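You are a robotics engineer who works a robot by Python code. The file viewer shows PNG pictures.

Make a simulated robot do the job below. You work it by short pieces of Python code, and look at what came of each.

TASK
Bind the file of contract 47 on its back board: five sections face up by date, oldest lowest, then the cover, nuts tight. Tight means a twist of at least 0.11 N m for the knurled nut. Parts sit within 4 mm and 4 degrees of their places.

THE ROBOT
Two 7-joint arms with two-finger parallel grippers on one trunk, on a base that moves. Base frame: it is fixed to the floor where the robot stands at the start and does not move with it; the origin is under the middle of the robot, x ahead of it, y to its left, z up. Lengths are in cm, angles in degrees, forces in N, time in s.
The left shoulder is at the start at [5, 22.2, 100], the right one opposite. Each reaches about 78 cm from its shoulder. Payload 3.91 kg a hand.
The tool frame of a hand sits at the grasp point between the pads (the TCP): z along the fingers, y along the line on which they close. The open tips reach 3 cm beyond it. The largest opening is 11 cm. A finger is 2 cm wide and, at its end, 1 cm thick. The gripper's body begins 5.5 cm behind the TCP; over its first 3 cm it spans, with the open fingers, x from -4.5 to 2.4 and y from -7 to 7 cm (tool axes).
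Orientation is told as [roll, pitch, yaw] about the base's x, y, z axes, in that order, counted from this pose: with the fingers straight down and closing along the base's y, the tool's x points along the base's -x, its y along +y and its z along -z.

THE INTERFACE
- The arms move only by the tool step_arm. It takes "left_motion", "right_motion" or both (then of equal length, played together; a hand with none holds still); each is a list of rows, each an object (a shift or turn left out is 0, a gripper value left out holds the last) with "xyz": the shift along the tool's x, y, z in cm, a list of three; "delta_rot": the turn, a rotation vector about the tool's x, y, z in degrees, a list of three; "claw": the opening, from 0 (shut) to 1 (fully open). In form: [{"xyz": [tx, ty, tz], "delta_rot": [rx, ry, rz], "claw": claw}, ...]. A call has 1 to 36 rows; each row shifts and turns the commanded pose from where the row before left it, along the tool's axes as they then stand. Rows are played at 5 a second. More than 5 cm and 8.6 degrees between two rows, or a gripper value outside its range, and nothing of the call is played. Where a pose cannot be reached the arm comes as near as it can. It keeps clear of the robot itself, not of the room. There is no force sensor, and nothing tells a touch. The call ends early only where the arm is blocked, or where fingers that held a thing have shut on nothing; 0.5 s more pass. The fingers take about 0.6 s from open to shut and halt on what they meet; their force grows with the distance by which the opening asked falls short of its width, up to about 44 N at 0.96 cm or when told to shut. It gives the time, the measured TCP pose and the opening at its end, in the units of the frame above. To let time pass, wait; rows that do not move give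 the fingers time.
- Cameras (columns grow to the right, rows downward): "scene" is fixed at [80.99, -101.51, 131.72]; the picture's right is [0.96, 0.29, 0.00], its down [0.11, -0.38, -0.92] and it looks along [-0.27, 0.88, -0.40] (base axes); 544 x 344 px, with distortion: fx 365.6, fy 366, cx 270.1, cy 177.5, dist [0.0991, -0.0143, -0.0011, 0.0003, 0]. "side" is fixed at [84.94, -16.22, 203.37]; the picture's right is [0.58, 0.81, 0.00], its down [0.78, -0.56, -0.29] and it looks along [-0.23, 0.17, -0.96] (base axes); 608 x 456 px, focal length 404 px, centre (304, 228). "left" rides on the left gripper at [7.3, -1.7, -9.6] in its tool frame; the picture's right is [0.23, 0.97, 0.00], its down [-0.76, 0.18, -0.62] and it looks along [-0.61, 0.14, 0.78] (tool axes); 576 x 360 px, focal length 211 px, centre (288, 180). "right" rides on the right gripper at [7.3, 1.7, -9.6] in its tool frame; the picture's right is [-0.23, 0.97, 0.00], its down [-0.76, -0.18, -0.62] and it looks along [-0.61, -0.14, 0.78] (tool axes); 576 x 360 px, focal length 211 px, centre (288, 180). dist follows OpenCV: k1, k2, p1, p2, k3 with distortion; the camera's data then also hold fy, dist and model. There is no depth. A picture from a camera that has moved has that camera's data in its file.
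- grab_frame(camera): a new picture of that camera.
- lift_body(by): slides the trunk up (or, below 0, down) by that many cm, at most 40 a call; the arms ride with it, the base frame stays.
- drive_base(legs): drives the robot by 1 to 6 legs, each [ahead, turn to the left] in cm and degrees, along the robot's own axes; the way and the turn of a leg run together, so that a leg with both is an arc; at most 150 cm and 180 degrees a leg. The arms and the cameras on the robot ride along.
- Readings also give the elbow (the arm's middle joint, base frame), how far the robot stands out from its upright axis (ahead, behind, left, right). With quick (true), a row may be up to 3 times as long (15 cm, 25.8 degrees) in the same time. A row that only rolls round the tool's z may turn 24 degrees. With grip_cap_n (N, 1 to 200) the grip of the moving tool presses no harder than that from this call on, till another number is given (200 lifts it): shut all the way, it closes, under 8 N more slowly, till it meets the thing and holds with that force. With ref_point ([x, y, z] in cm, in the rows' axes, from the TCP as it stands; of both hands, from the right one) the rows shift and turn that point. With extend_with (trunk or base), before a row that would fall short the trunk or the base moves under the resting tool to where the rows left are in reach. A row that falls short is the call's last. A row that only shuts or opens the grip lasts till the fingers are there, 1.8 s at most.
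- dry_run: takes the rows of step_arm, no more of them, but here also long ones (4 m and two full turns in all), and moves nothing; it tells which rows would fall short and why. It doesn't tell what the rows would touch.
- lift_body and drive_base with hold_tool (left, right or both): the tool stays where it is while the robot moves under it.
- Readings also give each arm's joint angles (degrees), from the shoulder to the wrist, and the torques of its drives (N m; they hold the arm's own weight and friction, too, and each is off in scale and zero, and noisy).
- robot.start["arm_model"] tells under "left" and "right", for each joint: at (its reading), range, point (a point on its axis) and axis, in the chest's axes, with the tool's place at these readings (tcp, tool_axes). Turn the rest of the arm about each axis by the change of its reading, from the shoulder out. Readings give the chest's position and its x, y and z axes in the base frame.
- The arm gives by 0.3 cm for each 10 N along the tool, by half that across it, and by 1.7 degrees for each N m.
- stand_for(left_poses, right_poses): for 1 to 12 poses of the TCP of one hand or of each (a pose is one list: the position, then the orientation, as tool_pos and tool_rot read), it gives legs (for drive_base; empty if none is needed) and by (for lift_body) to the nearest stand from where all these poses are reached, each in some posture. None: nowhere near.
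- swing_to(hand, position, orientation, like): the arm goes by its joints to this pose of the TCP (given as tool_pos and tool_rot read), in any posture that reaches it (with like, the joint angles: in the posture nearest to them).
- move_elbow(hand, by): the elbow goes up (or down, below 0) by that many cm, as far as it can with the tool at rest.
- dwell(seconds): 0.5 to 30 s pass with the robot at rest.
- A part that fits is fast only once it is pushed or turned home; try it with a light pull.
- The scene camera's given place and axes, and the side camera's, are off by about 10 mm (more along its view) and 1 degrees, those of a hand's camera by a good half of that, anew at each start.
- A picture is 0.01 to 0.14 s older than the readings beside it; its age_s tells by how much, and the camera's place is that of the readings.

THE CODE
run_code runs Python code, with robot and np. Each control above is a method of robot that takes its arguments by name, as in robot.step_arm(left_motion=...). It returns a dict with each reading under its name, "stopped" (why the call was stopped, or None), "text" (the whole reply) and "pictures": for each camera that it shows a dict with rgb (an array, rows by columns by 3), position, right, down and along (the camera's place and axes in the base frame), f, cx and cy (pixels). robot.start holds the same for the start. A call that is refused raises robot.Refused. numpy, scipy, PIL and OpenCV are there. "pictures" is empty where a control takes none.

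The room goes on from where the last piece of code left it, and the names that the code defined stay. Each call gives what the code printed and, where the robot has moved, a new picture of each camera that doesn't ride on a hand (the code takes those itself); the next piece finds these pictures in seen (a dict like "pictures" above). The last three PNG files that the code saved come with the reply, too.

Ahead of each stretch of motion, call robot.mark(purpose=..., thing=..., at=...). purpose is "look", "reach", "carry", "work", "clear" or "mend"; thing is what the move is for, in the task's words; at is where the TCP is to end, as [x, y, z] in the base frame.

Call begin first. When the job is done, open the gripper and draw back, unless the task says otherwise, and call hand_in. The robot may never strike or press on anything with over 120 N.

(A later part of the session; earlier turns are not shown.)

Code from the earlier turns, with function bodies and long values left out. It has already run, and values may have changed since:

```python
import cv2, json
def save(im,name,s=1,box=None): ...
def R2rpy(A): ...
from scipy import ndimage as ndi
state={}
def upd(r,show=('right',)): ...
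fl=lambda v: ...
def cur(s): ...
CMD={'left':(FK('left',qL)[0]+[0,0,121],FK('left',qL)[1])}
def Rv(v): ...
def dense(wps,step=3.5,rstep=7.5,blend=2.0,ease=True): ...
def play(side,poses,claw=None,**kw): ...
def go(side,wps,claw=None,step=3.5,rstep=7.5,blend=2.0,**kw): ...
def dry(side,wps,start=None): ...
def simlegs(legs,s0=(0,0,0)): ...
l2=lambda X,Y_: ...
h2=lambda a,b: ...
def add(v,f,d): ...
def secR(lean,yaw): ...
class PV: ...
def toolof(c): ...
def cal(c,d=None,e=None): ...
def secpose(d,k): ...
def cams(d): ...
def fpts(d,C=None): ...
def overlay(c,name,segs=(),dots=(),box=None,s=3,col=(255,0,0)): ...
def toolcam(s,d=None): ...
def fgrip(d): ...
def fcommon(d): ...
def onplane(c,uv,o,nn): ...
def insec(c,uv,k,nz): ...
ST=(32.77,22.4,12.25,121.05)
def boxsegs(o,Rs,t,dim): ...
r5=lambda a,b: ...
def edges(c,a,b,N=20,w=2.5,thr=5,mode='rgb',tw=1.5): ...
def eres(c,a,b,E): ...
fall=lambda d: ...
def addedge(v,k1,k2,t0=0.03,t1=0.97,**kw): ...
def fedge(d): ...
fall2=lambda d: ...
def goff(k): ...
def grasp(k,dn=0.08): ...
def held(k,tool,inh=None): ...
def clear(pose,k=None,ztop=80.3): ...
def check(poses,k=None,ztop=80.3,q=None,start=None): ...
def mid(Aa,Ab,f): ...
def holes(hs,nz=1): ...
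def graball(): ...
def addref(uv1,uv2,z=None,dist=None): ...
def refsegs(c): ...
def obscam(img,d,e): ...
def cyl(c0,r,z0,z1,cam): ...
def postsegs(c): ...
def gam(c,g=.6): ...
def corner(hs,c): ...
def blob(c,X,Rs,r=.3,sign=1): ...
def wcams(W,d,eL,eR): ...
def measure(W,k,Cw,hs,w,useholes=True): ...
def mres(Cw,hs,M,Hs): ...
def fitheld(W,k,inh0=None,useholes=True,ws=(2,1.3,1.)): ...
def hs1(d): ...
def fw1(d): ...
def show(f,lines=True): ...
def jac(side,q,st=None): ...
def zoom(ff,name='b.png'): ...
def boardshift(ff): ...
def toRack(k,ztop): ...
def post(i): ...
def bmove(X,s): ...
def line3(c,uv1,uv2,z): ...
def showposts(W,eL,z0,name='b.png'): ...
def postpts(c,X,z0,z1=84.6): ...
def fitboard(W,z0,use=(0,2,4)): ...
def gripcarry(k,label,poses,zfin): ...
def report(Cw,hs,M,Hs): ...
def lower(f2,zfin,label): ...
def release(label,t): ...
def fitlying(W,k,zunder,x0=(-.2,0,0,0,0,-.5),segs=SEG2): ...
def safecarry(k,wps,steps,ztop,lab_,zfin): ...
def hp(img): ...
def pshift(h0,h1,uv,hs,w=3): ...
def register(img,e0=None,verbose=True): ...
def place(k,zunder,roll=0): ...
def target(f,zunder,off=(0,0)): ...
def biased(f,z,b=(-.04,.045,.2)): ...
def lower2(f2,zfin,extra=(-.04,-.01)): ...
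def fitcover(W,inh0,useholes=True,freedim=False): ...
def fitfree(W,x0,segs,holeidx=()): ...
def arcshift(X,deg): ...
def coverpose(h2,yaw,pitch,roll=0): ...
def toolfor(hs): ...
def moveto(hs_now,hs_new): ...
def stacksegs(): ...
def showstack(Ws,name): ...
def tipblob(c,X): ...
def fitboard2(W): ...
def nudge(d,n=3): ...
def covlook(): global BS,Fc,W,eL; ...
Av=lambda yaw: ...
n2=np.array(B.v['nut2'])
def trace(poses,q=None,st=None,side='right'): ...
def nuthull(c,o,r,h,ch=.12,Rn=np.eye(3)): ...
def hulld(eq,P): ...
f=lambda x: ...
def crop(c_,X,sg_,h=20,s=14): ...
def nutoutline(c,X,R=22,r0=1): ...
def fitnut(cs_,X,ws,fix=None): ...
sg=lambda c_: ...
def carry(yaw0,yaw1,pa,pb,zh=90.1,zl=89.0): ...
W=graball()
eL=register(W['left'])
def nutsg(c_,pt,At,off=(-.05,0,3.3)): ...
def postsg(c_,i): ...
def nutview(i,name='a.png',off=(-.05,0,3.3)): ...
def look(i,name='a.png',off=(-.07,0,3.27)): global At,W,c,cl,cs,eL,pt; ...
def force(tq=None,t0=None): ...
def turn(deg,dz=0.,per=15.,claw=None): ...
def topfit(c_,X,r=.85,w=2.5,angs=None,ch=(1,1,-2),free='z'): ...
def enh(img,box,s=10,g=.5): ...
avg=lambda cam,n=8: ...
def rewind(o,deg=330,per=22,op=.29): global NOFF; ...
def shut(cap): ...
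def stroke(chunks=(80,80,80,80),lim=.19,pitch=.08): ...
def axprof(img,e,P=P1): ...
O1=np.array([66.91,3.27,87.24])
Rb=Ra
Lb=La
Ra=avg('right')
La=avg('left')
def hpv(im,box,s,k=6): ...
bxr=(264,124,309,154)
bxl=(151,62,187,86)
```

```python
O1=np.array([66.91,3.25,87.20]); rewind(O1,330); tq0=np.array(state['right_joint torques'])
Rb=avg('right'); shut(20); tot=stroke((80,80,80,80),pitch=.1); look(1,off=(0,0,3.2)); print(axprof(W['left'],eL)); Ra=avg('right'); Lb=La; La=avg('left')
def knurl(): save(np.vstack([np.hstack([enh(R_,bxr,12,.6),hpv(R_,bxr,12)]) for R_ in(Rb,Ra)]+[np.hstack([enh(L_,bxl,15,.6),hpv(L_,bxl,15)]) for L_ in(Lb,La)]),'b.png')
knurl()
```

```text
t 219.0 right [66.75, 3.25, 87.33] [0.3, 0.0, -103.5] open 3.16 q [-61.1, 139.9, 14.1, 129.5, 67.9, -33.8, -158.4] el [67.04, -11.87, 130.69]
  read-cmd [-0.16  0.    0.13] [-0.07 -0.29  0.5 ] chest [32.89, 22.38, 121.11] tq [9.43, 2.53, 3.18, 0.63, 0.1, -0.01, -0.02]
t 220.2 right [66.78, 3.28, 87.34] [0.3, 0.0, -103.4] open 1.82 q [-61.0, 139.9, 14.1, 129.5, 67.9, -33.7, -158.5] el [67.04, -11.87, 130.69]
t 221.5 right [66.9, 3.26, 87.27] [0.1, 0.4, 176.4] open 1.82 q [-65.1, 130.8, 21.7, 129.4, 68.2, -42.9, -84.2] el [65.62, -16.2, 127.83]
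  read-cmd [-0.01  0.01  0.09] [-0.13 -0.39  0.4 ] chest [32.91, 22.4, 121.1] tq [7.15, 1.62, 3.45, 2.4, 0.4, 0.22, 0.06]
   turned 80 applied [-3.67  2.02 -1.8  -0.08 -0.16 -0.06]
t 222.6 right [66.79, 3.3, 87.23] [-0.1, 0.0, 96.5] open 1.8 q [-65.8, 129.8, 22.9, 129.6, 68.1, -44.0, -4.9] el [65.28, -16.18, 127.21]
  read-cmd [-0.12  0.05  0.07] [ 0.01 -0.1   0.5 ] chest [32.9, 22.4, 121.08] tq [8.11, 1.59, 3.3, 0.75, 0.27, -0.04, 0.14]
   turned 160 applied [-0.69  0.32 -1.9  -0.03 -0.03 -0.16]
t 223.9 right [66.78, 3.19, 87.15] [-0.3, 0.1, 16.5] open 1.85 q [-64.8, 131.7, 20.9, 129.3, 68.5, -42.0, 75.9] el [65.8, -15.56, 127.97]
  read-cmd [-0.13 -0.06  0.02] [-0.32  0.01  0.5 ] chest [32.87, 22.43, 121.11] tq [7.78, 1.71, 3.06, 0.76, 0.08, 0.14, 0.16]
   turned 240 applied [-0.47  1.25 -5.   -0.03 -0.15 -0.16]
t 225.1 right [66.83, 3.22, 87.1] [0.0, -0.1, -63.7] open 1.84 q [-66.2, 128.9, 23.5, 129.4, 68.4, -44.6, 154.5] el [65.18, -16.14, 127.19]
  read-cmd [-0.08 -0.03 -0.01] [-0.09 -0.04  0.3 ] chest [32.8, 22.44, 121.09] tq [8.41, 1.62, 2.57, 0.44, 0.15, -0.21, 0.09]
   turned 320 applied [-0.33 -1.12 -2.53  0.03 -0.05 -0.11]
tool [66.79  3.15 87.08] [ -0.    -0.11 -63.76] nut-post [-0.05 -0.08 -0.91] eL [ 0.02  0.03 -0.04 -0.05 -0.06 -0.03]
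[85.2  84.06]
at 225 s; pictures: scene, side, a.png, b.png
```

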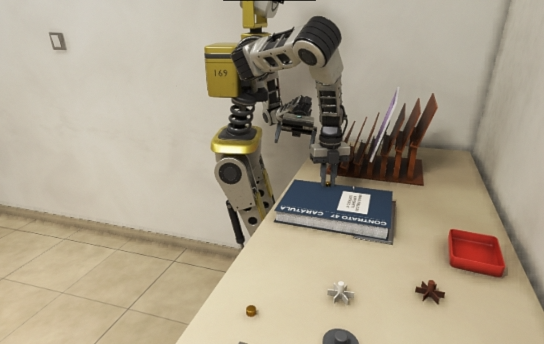

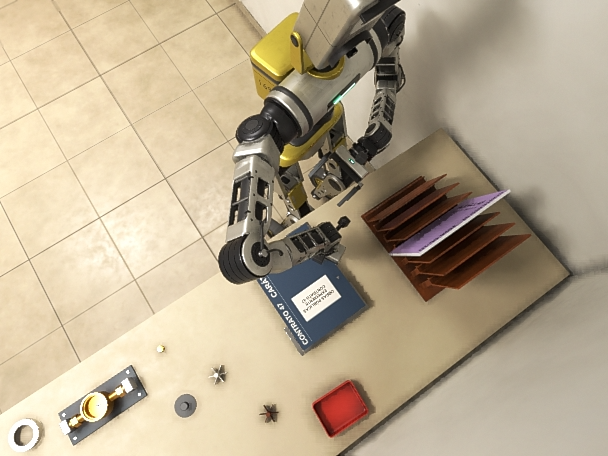

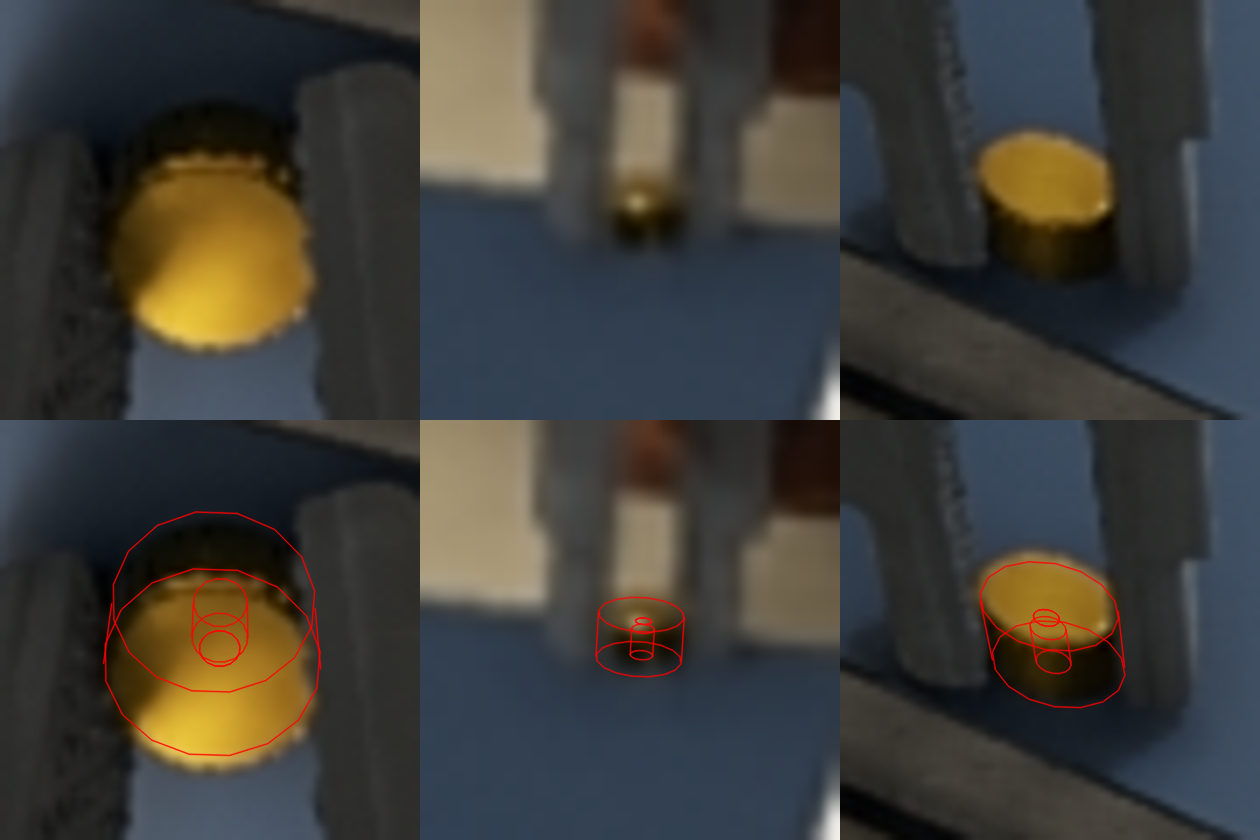

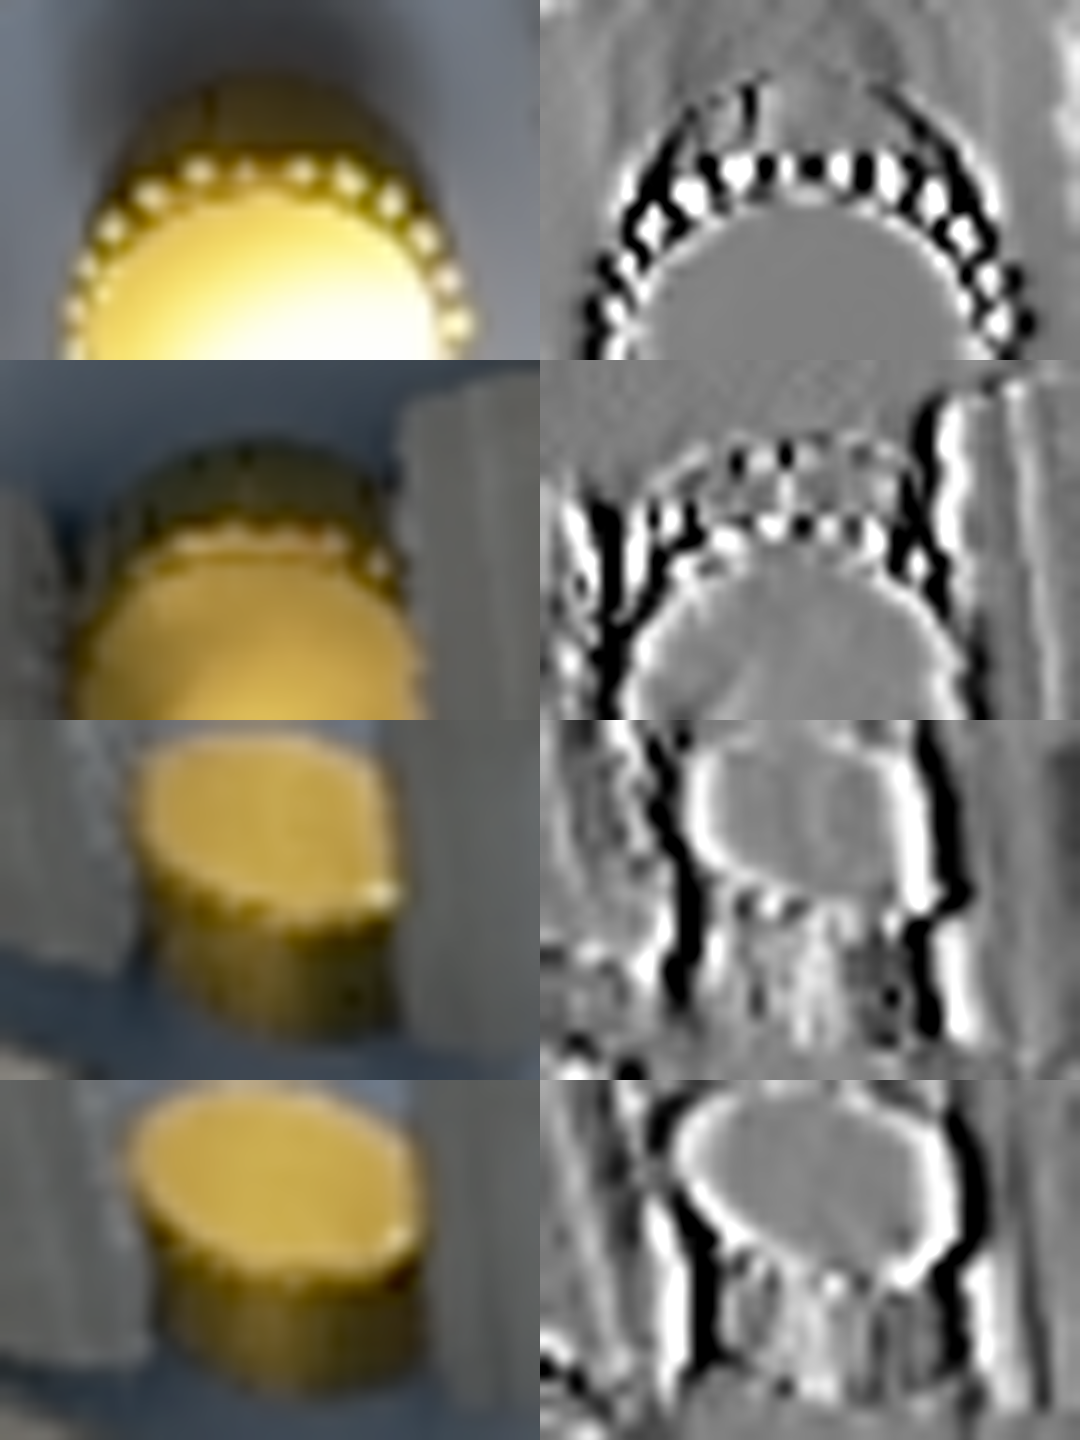

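```python
Rb=Ra; Lb=La
p,A=CMD['right']; play('right',[(p,A),(p,A),(p,Rv(np.array([0,0,-3.5]))@A),(p,Rv(np.array([0,0,-7.]))@A)],claw=0.0,grip_cap_n=200); print('applied',force())
look(1,off=(0,0,3.1)); print(axprof(W['left'],eL)); Ra=avg('right'); La=avg('left'); knurl()
```

```text
t 226.2 right [66.83, 3.22, 87.1] [0.1, 0.0, -70.1] open 1.78 q [-66.5, 128.8, 23.8, 129.3, 68.3, -44.7, 160.9] el [65.18, -16.14, 127.19]
  read-cmd [-0.08 -0.03 -0.01] [ 0.03 -0.09  0.9 ] chest [32.77, 22.37, 121.03] tq [8.06, 1.82, 3.54, 0.78, 0.42, -0.11, 0.24]
applied [-0.91  0.45 -0.75 -0.11  0.01 -0.26]
tool [66.8   3.21 86.99] [  0.03  -0.02 -70.19] nut-post [-0.04 -0.01 -0.9 ] eL [ 0.03 -0.   -0.06 -0.09 -0.08 -0.03]
[85.17 84.03]
at 226 s; pictures: scene, side, a.png, b.png
```

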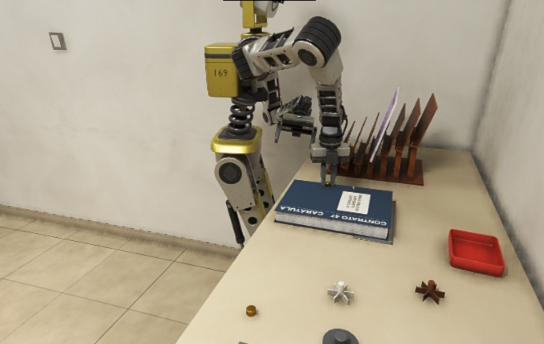

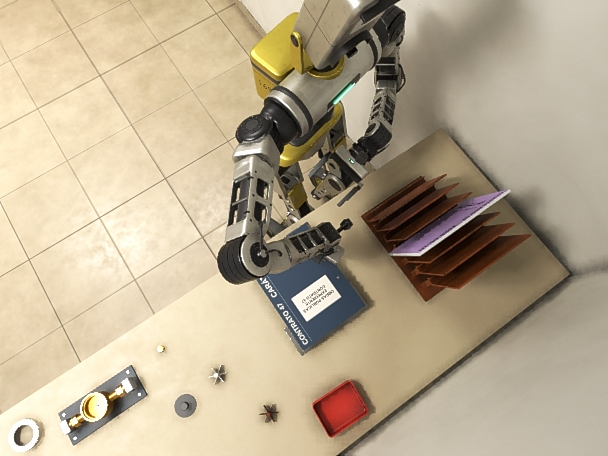

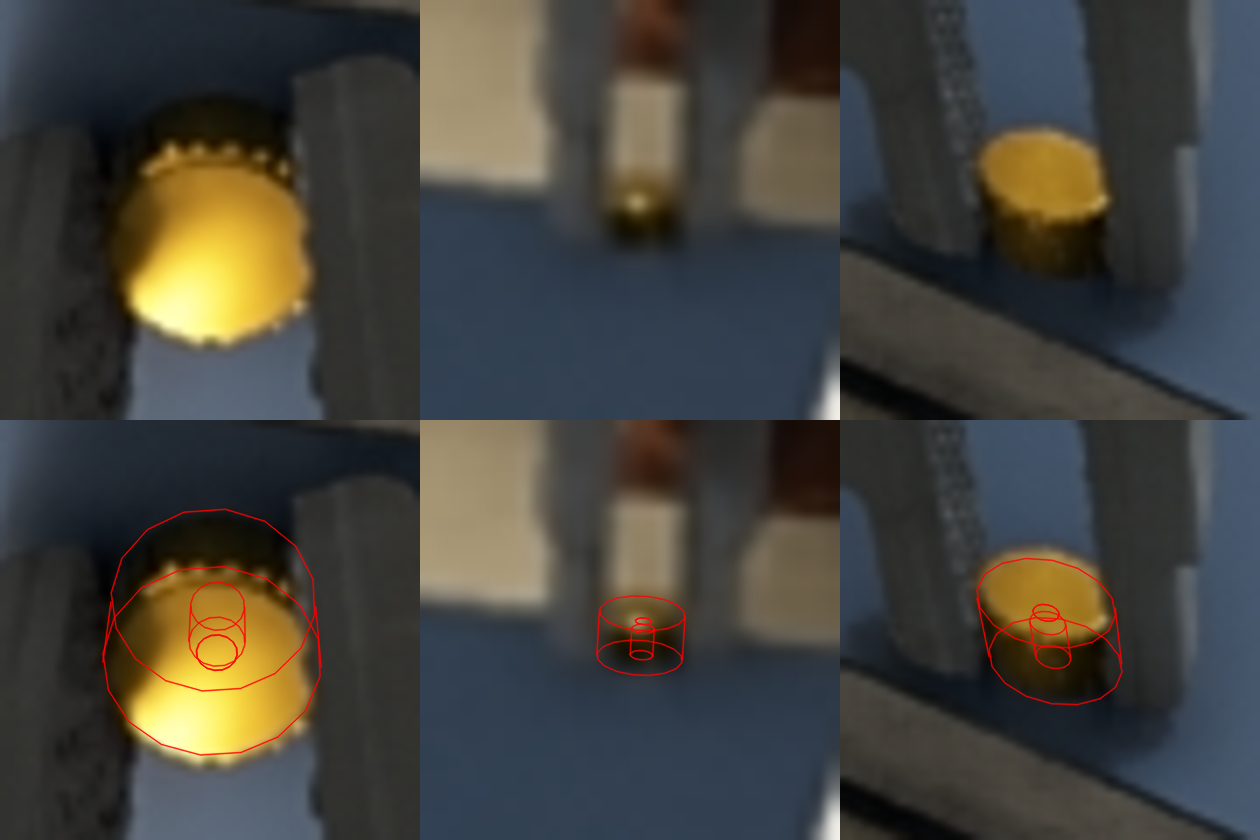

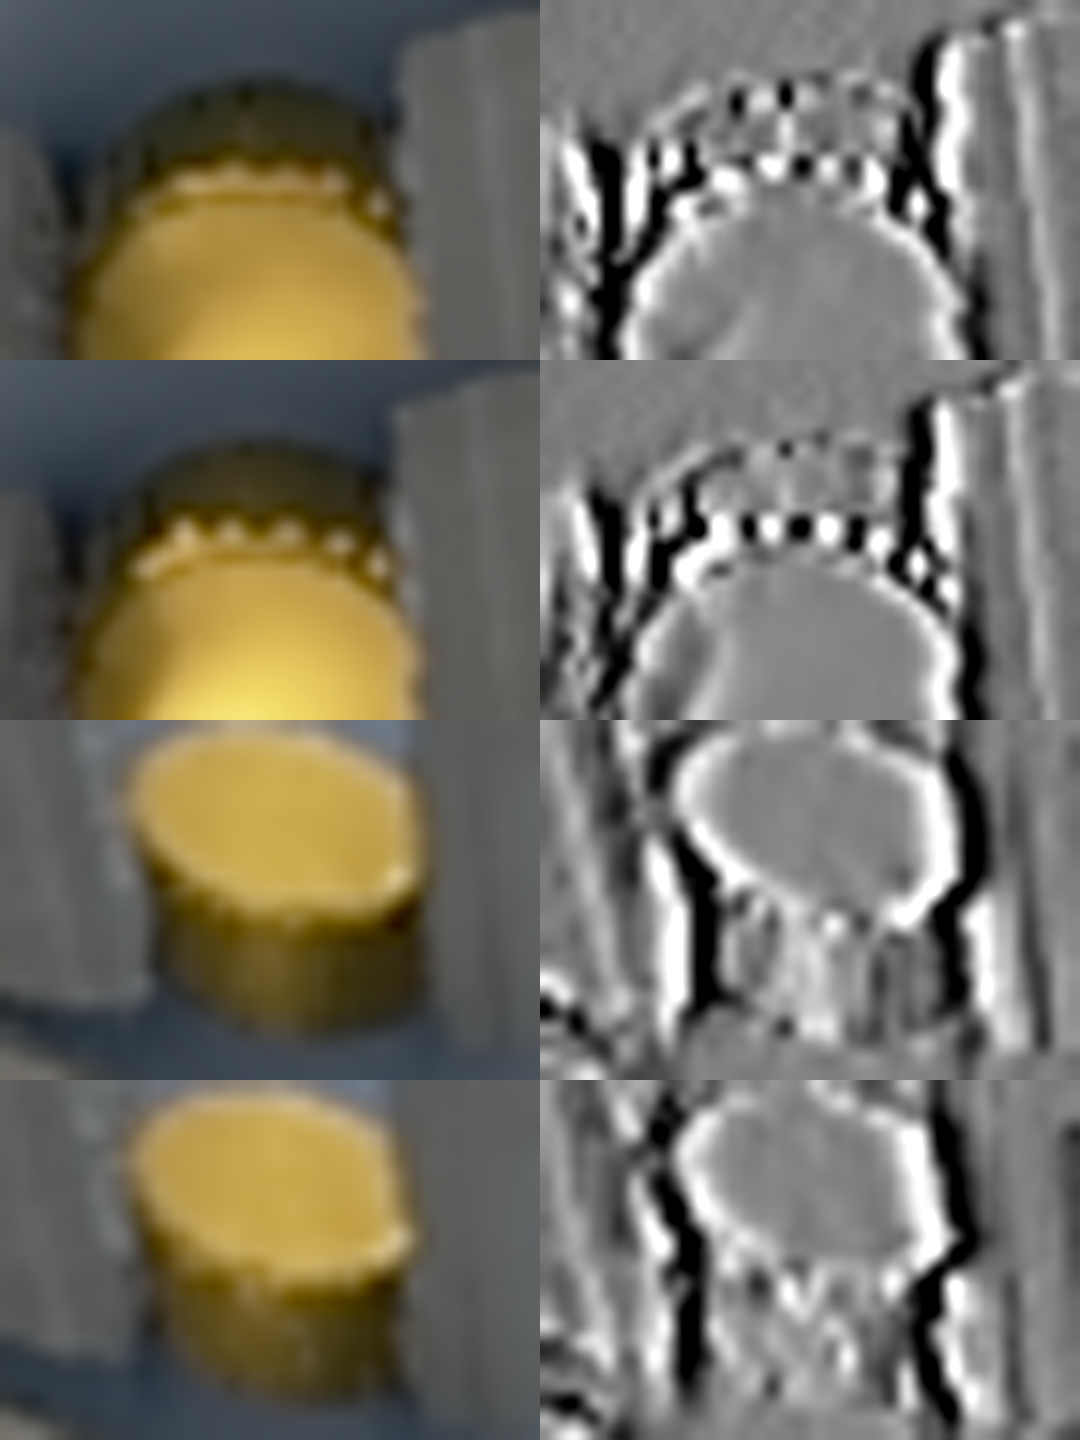

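```python
Rb=Ra; Lb=La
turn(7,0,3.5); print('applied',force())
look(1,off=(0,0,3.1)); print(axprof(W['left'],eL)); Ra=avg('right'); La=avg('left'); knurl()
```

```text
t 227.0 right [66.84, 3.39, 87.13] [0.1, -0.1, -77.3] open 1.78 q [-66.7, 128.7, 24.0, 129.3, 68.3, -45.0, 168.0] el [65.18, -16.14, 127.19]
  read-cmd [-0.07  0.14  0.02] [-0.08 -0.12  0.7 ] chest [32.77, 22.37, 121.04] tq [8.16, 1.39, 3.84, 0.84, 0.21, -0.09, 0.32]
applied [-0.62  0.63 -0.59 -0.1  -0.15 -0.32]
tool [66.81  3.24 87.03] [  0.04  -0.11 -77.35] nut-post [-0.02  0.02 -0.86] eL [ 0.02  0.02 -0.03 -0.07 -0.07 -0.03]
[85.19 84.05]
at 227 s; pictures: scene, side, a.png, b.png
```

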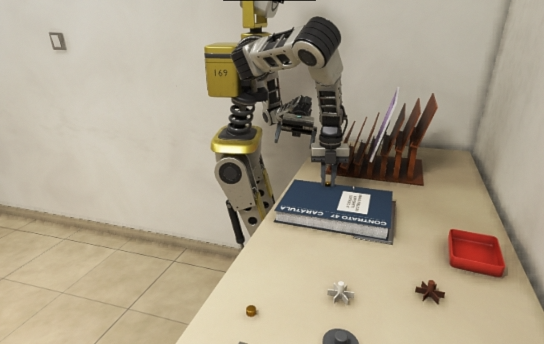

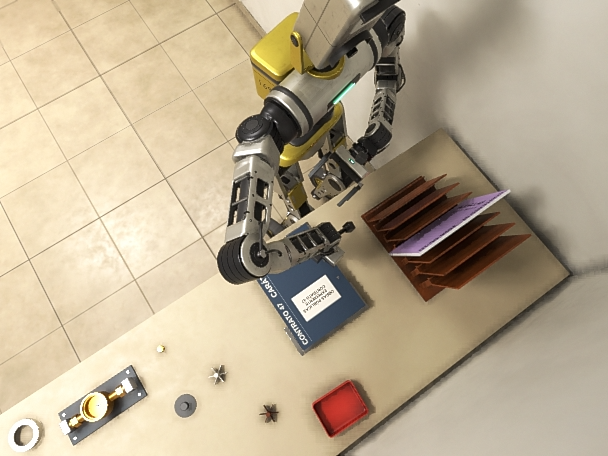

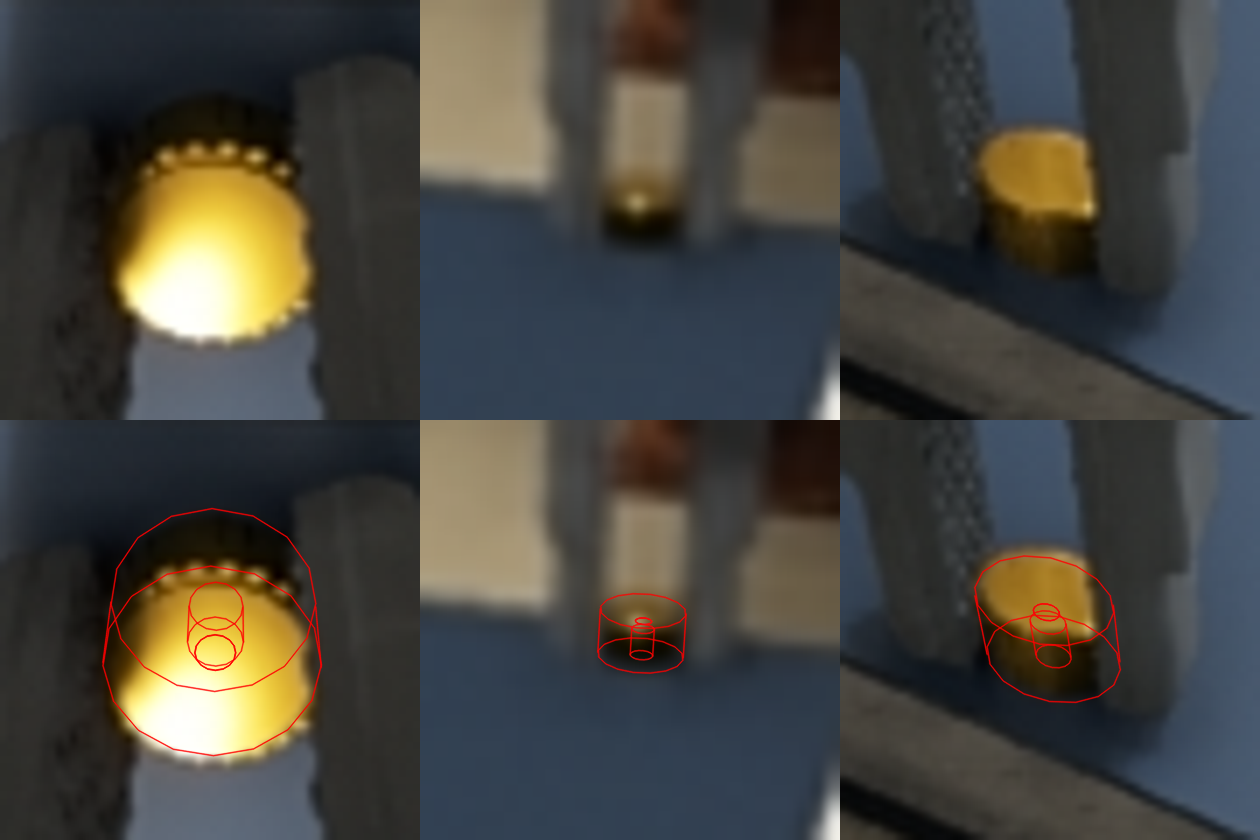

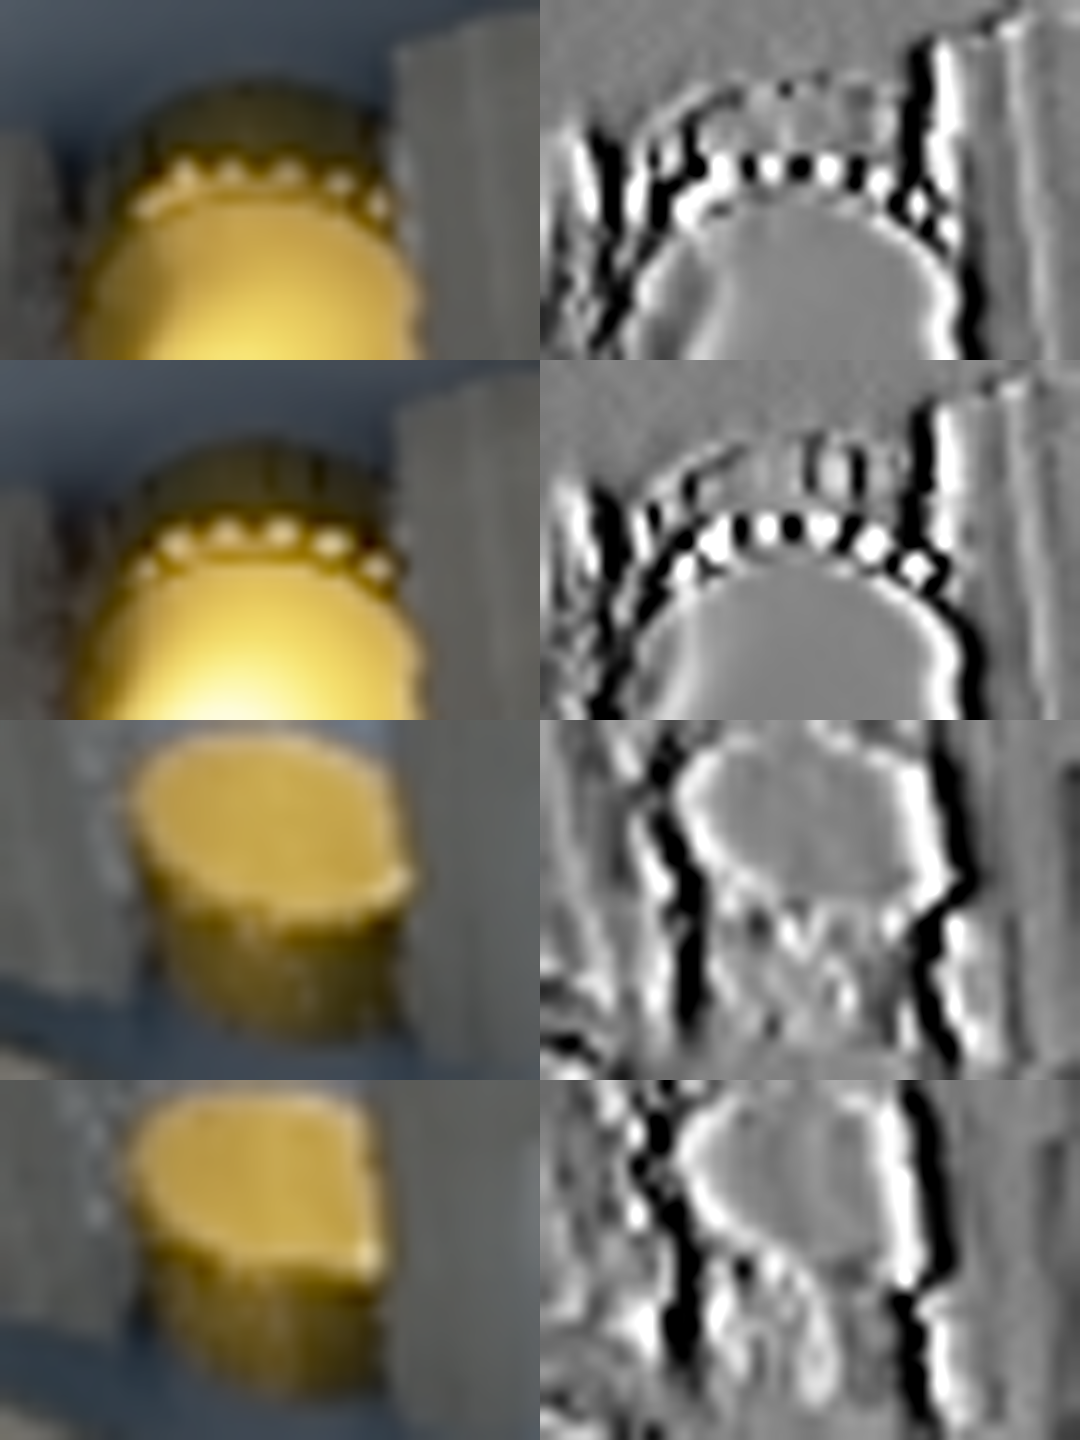

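```python
p,A=CMD['right']; yaw0=R2rpy(A)[2]; P2=post(2); print(yaw0)
DZ=6.5
def tonut2(y1):
    pe=np.r_[n2[:2]+[.1,0],86.8+DZ]
    w=[(p+[0,0,2.5],Av(yaw0+5)),(p+[-.5,-5,4.5],Av(yaw0+.13*(y1-yaw0))),(pe,Av(y1))]
    return dense([CMD['right']]+w,3.3,8.2,2)
for y1 in (60,90):
    poses=tonut2(y1); pe=poses[-1][0]
    test=poses[1::2]+[poses[-1],(pe-[0,0,3.6],Av(y1)),(pe+[1,4,2],Av(y1+15)),(np.r_[P2[:2],90+DZ],Av(228)),(np.r_[P2[:2],87.3+DZ],Av(228))]; n=len(test); test+=[(np.r_[P2[:2],87.3+DZ],Av(228-a)) for a in range(30,391,30)]
    print(y1,len(poses),n,dry('right',test)['text'][:200])
    check(poses,None,83.95)
Q,E=trace(poses); print(np.c_[Q,E][::2].round())
```

```text
-77.99999999999999
60 20 15 right hand would fall short: row 27, 28 (row 27: joint 6, 7 at its end (1 is at the shoulder); short by 0.2 cm and 8.0 degrees; another posture of the arm reaches the last pose; with extend_with the r
20 rows {'sec': (13.0, 0), 'rest': (8.5, 0), 'table': (4.4, 0), 'posts': (-0.1, 0), 'stack': (0.4, 0), 'left': (4.9, 0), 'body': (18.3, 5)}
 qmin [ -64.   98.  -91.   39.   70.  -66. -117.] qmax [ 39. 129.  23. 134. 137. -29. 166.] end [  39.   98.  -91.   39.  137.  -66. -117.] self 18.8
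90 23 16 right hand would fall short: row 28, 29 (row 28: joint 6, 7 at its end (1 is at the shoulder); short by 0.2 cm and 8.0 degrees; another posture of the arm reaches the last pose; with extend_with the r
23 rows {'sec': (13.0, 0), 'rest': (8.5, 0), 'table': (4.4, 0), 'posts': (-0.1, 0), 'stack': (0.4, 0), 'left': (4.9, 1), 'body': (17.8, 5)}
 qmin [ -64.   98.  -94.   39.   70.  -66. -146.] qmax [ 44. 129.  23. 134. 135. -29. 166.] end [  44.   98.  -94.   39.  135.  -66. -146.] self 18.4
[[ -65.  128.   24.  130.   70.  -46.  166.   23.  -45.    7.]
 [ -51.  122.   14.  134.   75.  -47.  143.   19.  -47.    9.]
 [ -31.  118.   -7.  134.   79.  -44.  114.   14.  -49.   11.]
 [ -19.  123.  -27.  131.   85.  -34.   84.   12.  -48.   14.]
 [ -10.  124.  -42.  126.   95.  -30.   50.    9.  -48.   15.]
 [   1.  122.  -54.  119.  105.  -31.   15.    6.  -48.   15.]
 [  11.  120.  -65.  111.  113.  -35.  -18.    3.  -49.   13.]
 [  20.  118.  -73.  100.  119.  -41.  -47.    1.  -49.   12.]
 [  27.  115.  -79.   88.  124.  -46.  -76.    0.  -50.   10.]
 [  35.  111.  -85.   73.  127.  -53. -103.    0.  -51.    7.]
 [  39.  104.  -89.   53.  132.  -61. -131.    2.  -52.    4.]
 [  42.   98.  -92.   39.  136.  -66. -147.    3.  -52.    2.]]
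at 227 s; pictures: scene, side
```

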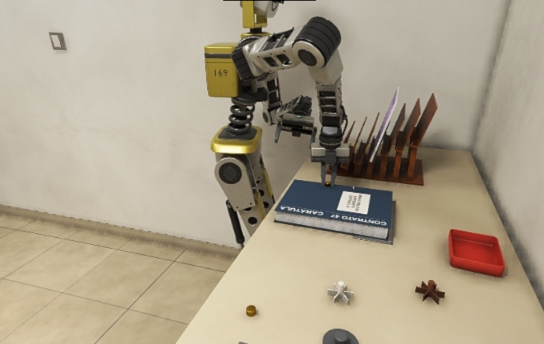

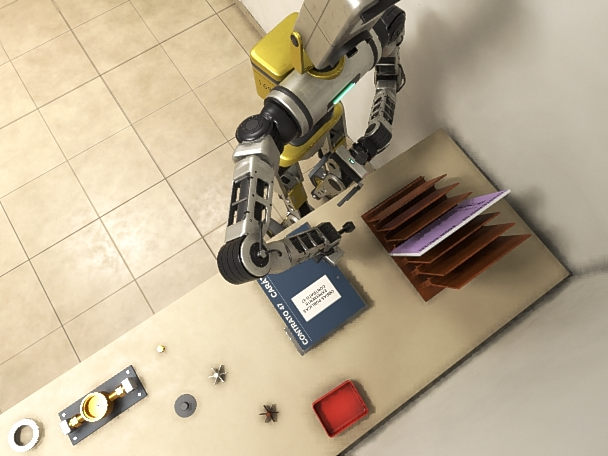

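```python
poses=tonut2(70)
robot.mark(purpose='reach',thing='second knurled nut',at=fl(np.r_[n2[:2],83.25]))
play('right',[CMD['right']]+poses,claw=0.36)
r=upd(robot.lift_body(by=-DZ,hold_tool='left'),('right','left')); print(state['chest position'],state['left_elbow'])
ST=(ST[0],ST[1],ST[2],ST[3]-DZ)
print('cmd would be',CMD['right'][0]-[0,0,DZ],'read',cur('right')[0])
CMD['right']=(CMD['right'][0]-[0,0,DZ],CMD['right'][1])
W=graball(); c=cal(W['right']); pt,At=toolof(c); cs=cal(W['scene']); eL=register(W['left']); print(pt,R2rpy(At))
x2=fitnut([c],n2,[1]); fitnut([cs],n2,[1]); x2=fitnut([c],n2,[1],fix=[.95,1.14])
sg=lambda c_:cyl(np.r_[x2[:2],80],.95,80.05,81.1,c_)
save(np.vstack([np.hstack([crop(c_,n2,[],h=25,s=10) for c_ in(c,cs)]),np.hstack([crop(c_,n2,sg(c_),h=25,s=10) for c_ in(c,cs)])]),'a.png')
```

```text
t 232.1 right [61.09, -50.94, 93.47] [0.2, 0.1, 70.3] open 3.98 q [41.0, 97.2, -90.8, 38.4, 135.2, -66.6, -126.8] el [47.8, -27.48, 122.3]
  read-cmd [ 0.24 -0.02  0.17] [-0.03  0.22  0.3 ] chest [32.79, 22.49, 121.17] tq [1.01, 11.75, 2.53, -3.55, 0.0, 0.01, 0.05]
t 233.8 right [61.05, -50.84, 86.77] [0.2, 0.2, 70.2] open 3.98 q [38.7, 97.3, -89.4, 38.7, 136.0, -66.3, -126.8] el [47.67, -27.68, 116.38]
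t 233.8 left [52.65, 16.34, 94.62] [17.8, 65.0, 114.9] open 11.01 q [6.9, 15.3, -53.6, 138.0, 49.4, -68.4, 162.1] el [36.17, 52.47, 85.65]
[32.89, 22.47, 114.62] [36.17, 52.47, 85.65]
cmd would be [ 60.85 -50.92  86.8 ] read [ 61.05 -50.84  86.77]
reg [ 0.01  0.04  0.03 -0.09 -0.11 -0.02] [0.87 0.89 0.82 0.99 0.98 0.91 0.92]
[ 61.13 -50.91  86.71] [ 0.14  0.22 70.22]
[ 60.92 -51.11] [0.96 1.05] 0.10886866849833154
[ 60.74 -50.93] [0.95 1.17] 0.08298981316232812
[ 60.91 -51.13] [] 0.13301319257799094
at 234 s; pictures: scene, side, a.png
```

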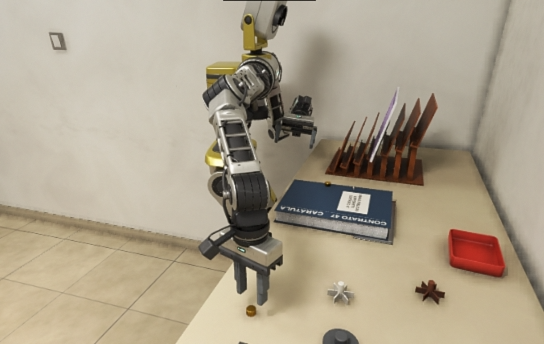

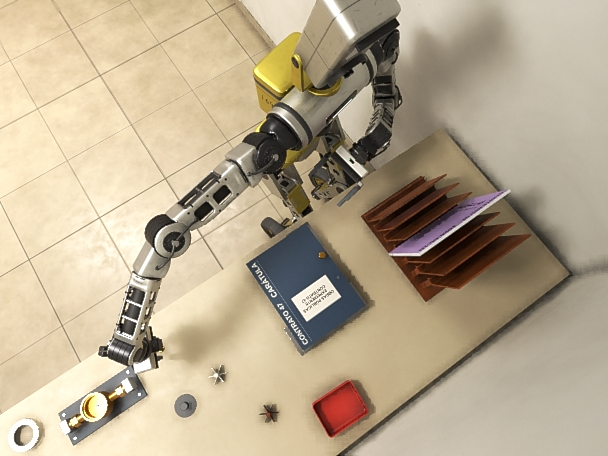

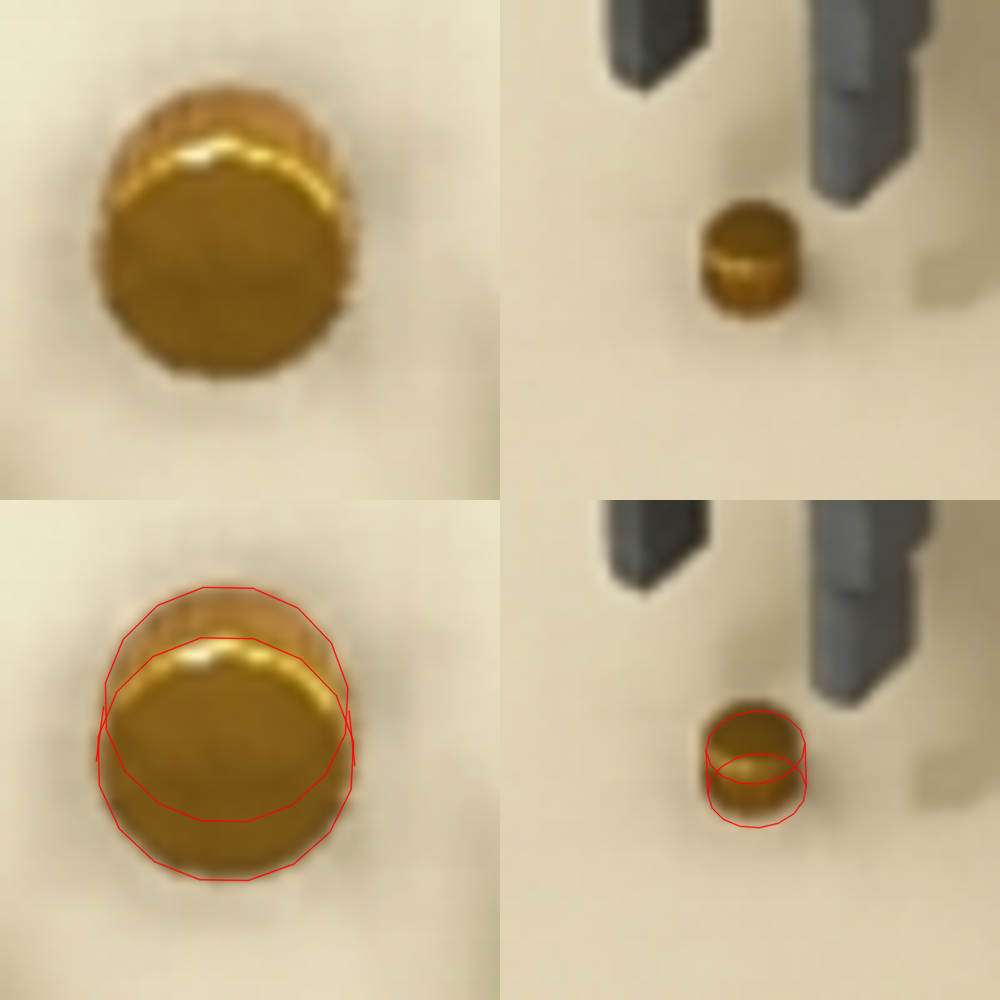

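```python
p,A=CMD['right']; go('right',[(p+[-.22,-.2,-3.47],A)],claw=0.3,step=1.8,blend=1.5)
shut(25)
W=graball(); c=cal(W['right']); pt,At=toolof(c); cs=cal(W['scene']); print(pt,R2rpy(At)); Wg2=W
sgt=lambda c_:cyl(np.r_[(pt+At@[0,0,3])[:2],80],.95,80.05,81.15,c_)
save(np.vstack([np.hstack([crop(c_,n2,[],h=25,s=10) for c_ in(c,cs)]),np.hstack([crop(c_,n2,sgt(c_),h=25,s=10) for c_ in(c,cs)])]),'a.png')
for y1 in (220,230,240):
    poses=carry(70,y1,CMD['right'][0],P2,zh=90.0,zl=88)
    test=poses[1::2]+[poses[-1],(np.r_[P2[:2],87.3],Av(y1))]; n=len(test); test+=[(np.r_[P2[:2],87.3],Av(y1-a)) for a in range(30,391,30)]
    print(y1,len(poses),n,dry('right',test)['text'][:200]); check(poses,None,83.95)
```

```text
t 235.1 right [61.12, -51.1, 83.44] [0.1, 0.2, 70.2] open 3.29 q [36.7, 91.4, -96.0, 31.9, 145.2, -63.9, -131.3] el [49.36, -27.14, 113.59]
  read-cmd [0.49 0.02 0.11] [-0.15  0.16  0.2 ] chest [32.89, 22.47, 114.61] tq [1.33, 12.15, 1.5, -4.23, 0.01, -0.06, 0.02]
t 236.3 right [61.11, -51.11, 83.43] [0.1, 0.2, 70.2] open 1.75 q [36.7, 91.3, -96.1, 31.8, 145.3, -64.0, -131.4] el [49.07, -27.24, 113.41]
[ 61.09 -51.17  83.35] [ 0.1   0.21 70.23]
220 23 13 right hand would fall short: row 25, 26 (row 25: joint 6, 7 at its end (1 is at the shoulder); short by 0.3 cm and 16.0 degrees; another posture of the arm reaches the last pose; with extend_with the 
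23 rows {'sec': (9.7, 22), 'rest': (12.2, 22), 'table': (0.6, 0), 'posts': (2.2, 22), 'stack': (3.1, 22), 'left': (11.6, 22), 'body': (24.3, 21)}
 qmin [   4.   56.  -97.   35.   68. -108. -162.] qmax [  42.  116.  -14.  123.  144.  -57. -129.] end [  34.   56.  -34.  120.   68. -108. -162.] self 22.8
230 23 13 right hand would fall short: row 25, 26 (row 25: joint 6, 7 at its end (1 is at the shoulder); short by 0.1 cm and 6.0 degrees; another posture of the arm reaches the last pose; with extend_with the r
23 rows {'sec': (8.6, 22), 'rest': (11.1, 22), 'table': (0.6, 0), 'posts': (2.2, 22), 'stack': (3.1, 22), 'left': (12.1, 22), 'body': (24.4, 21)}
 qmin [  -3.   56.  -97.   35.   67. -109. -172.] qmax [  44.  116.   -9.  123.  144.  -58. -129.] end [  34.   56.  -34.  120.   68. -108. -172.] self 22.8
240 24 14 right hand would fall short: row 12, 13, 14, 27 (row 12: joint 7 at its end (1 is at the shoulder); short by 1.0 cm and 3.0 degrees; another posture of the arm reaches the last pose; with extend_with 
24 rows {'sec': (7.7, 23), 'rest': (10.2, 23), 'table': (0.6, 0), 'posts': (2.2, 23), 'stack': (3.1, 23), 'left': (12.1, 23), 'body': (24.7, 21)}
 qmin [ -42.   73.  -97.   35.  -64.  -92. -172.] qmax [ 64. 147.  10. 123. 144.  36.  -4.] end [-42. 146.  10. 120. -64.  36.  -4.] self 21.8
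at 236 s; pictures: scene, side, a.png
```

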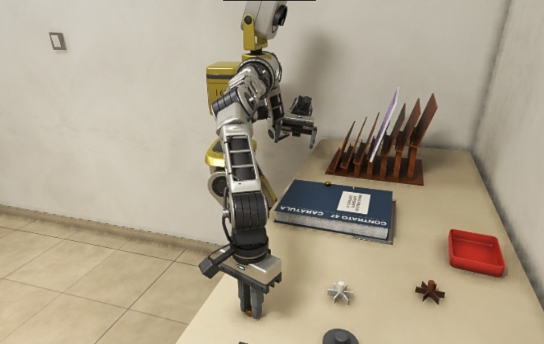

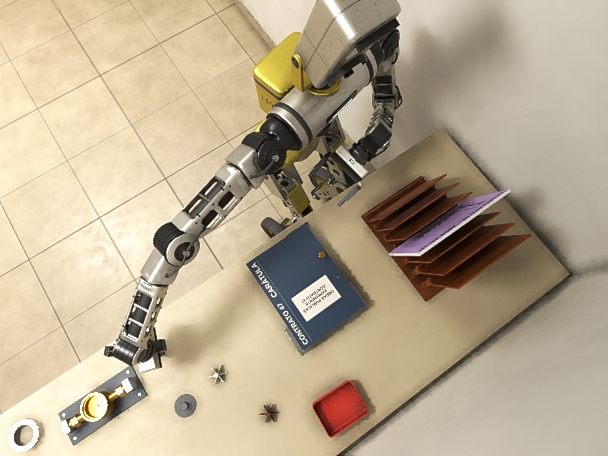

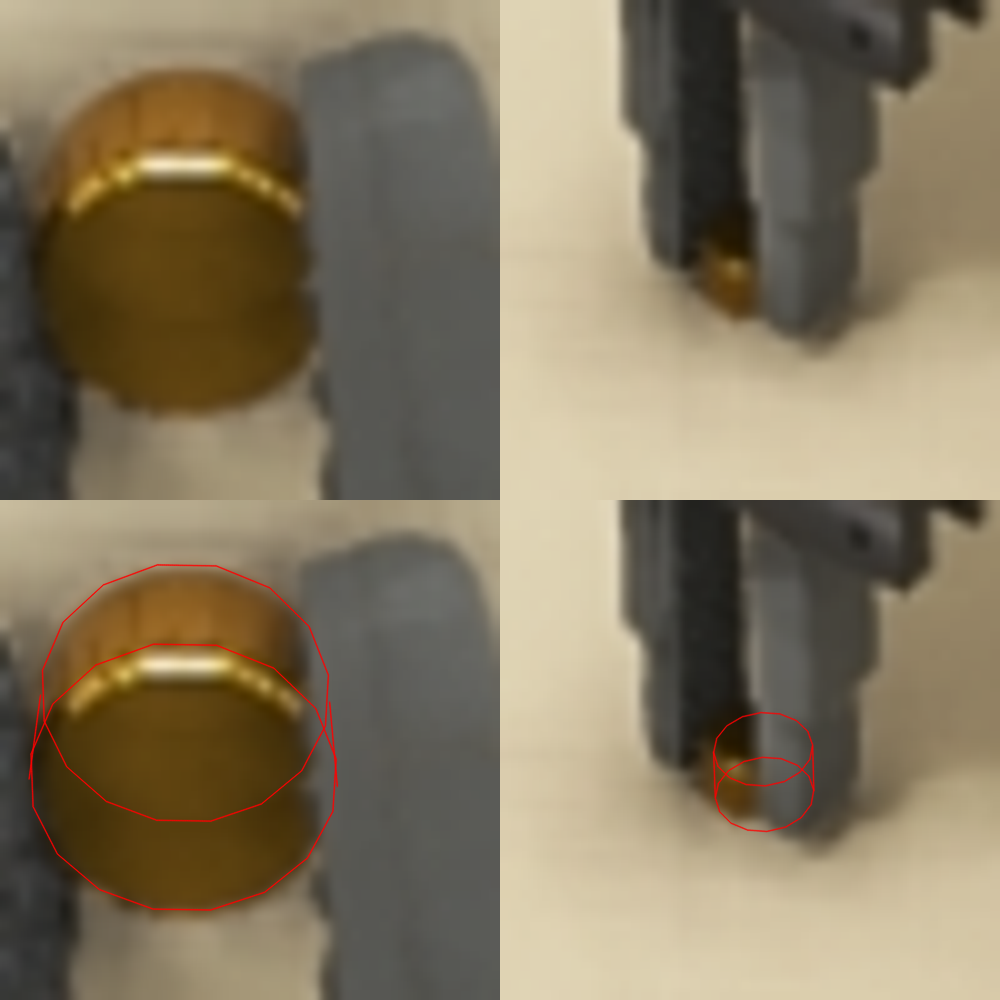

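```python
poses=carry(70,218,CMD['right'][0],P2+[0,.05,0],zh=90.15,zl=88)
robot.mark(purpose='carry',thing='second knurled nut to the far post',at=fl(np.r_[P2[:2],87.5]))
play('right',poses); OFF=(-.03,0,3.3); look(2,off=OFF); print(state["right joints allow a turn about the tool's z of"]); Wh2=W
save(np.hstack([crop(c,post(2),s_,h=14,s=20) for s_ in([],postsg(c,2))]),'b.png')
```

```text
t 241.5 right [74.87, 3.25, 90.31] [0.1, -0.1, -141.7] open 1.75 q [45.4, 61.9, -48.3, 119.5, 73.3, -100.0, -157.5] el [59.33, -20.76, 104.79]
  read-cmd [0.03 0.16 0.16] [-0.14  0.02  0.3 ] chest [32.89, 22.47, 114.61] tq [8.47, 4.68, 5.81, 1.83, 0.07, 0.1, 0.06]
tool [74.86  3.17 90.22] [   0.15   -0.13 -141.68] nut-post [-0.01  0.09  2.14] eL [ 0.    0.02 -0.03 -0.08 -0.08 -0.04]
[330.0, -10.0]
at 241 s; pictures: scene, side, a.png, b.png
```

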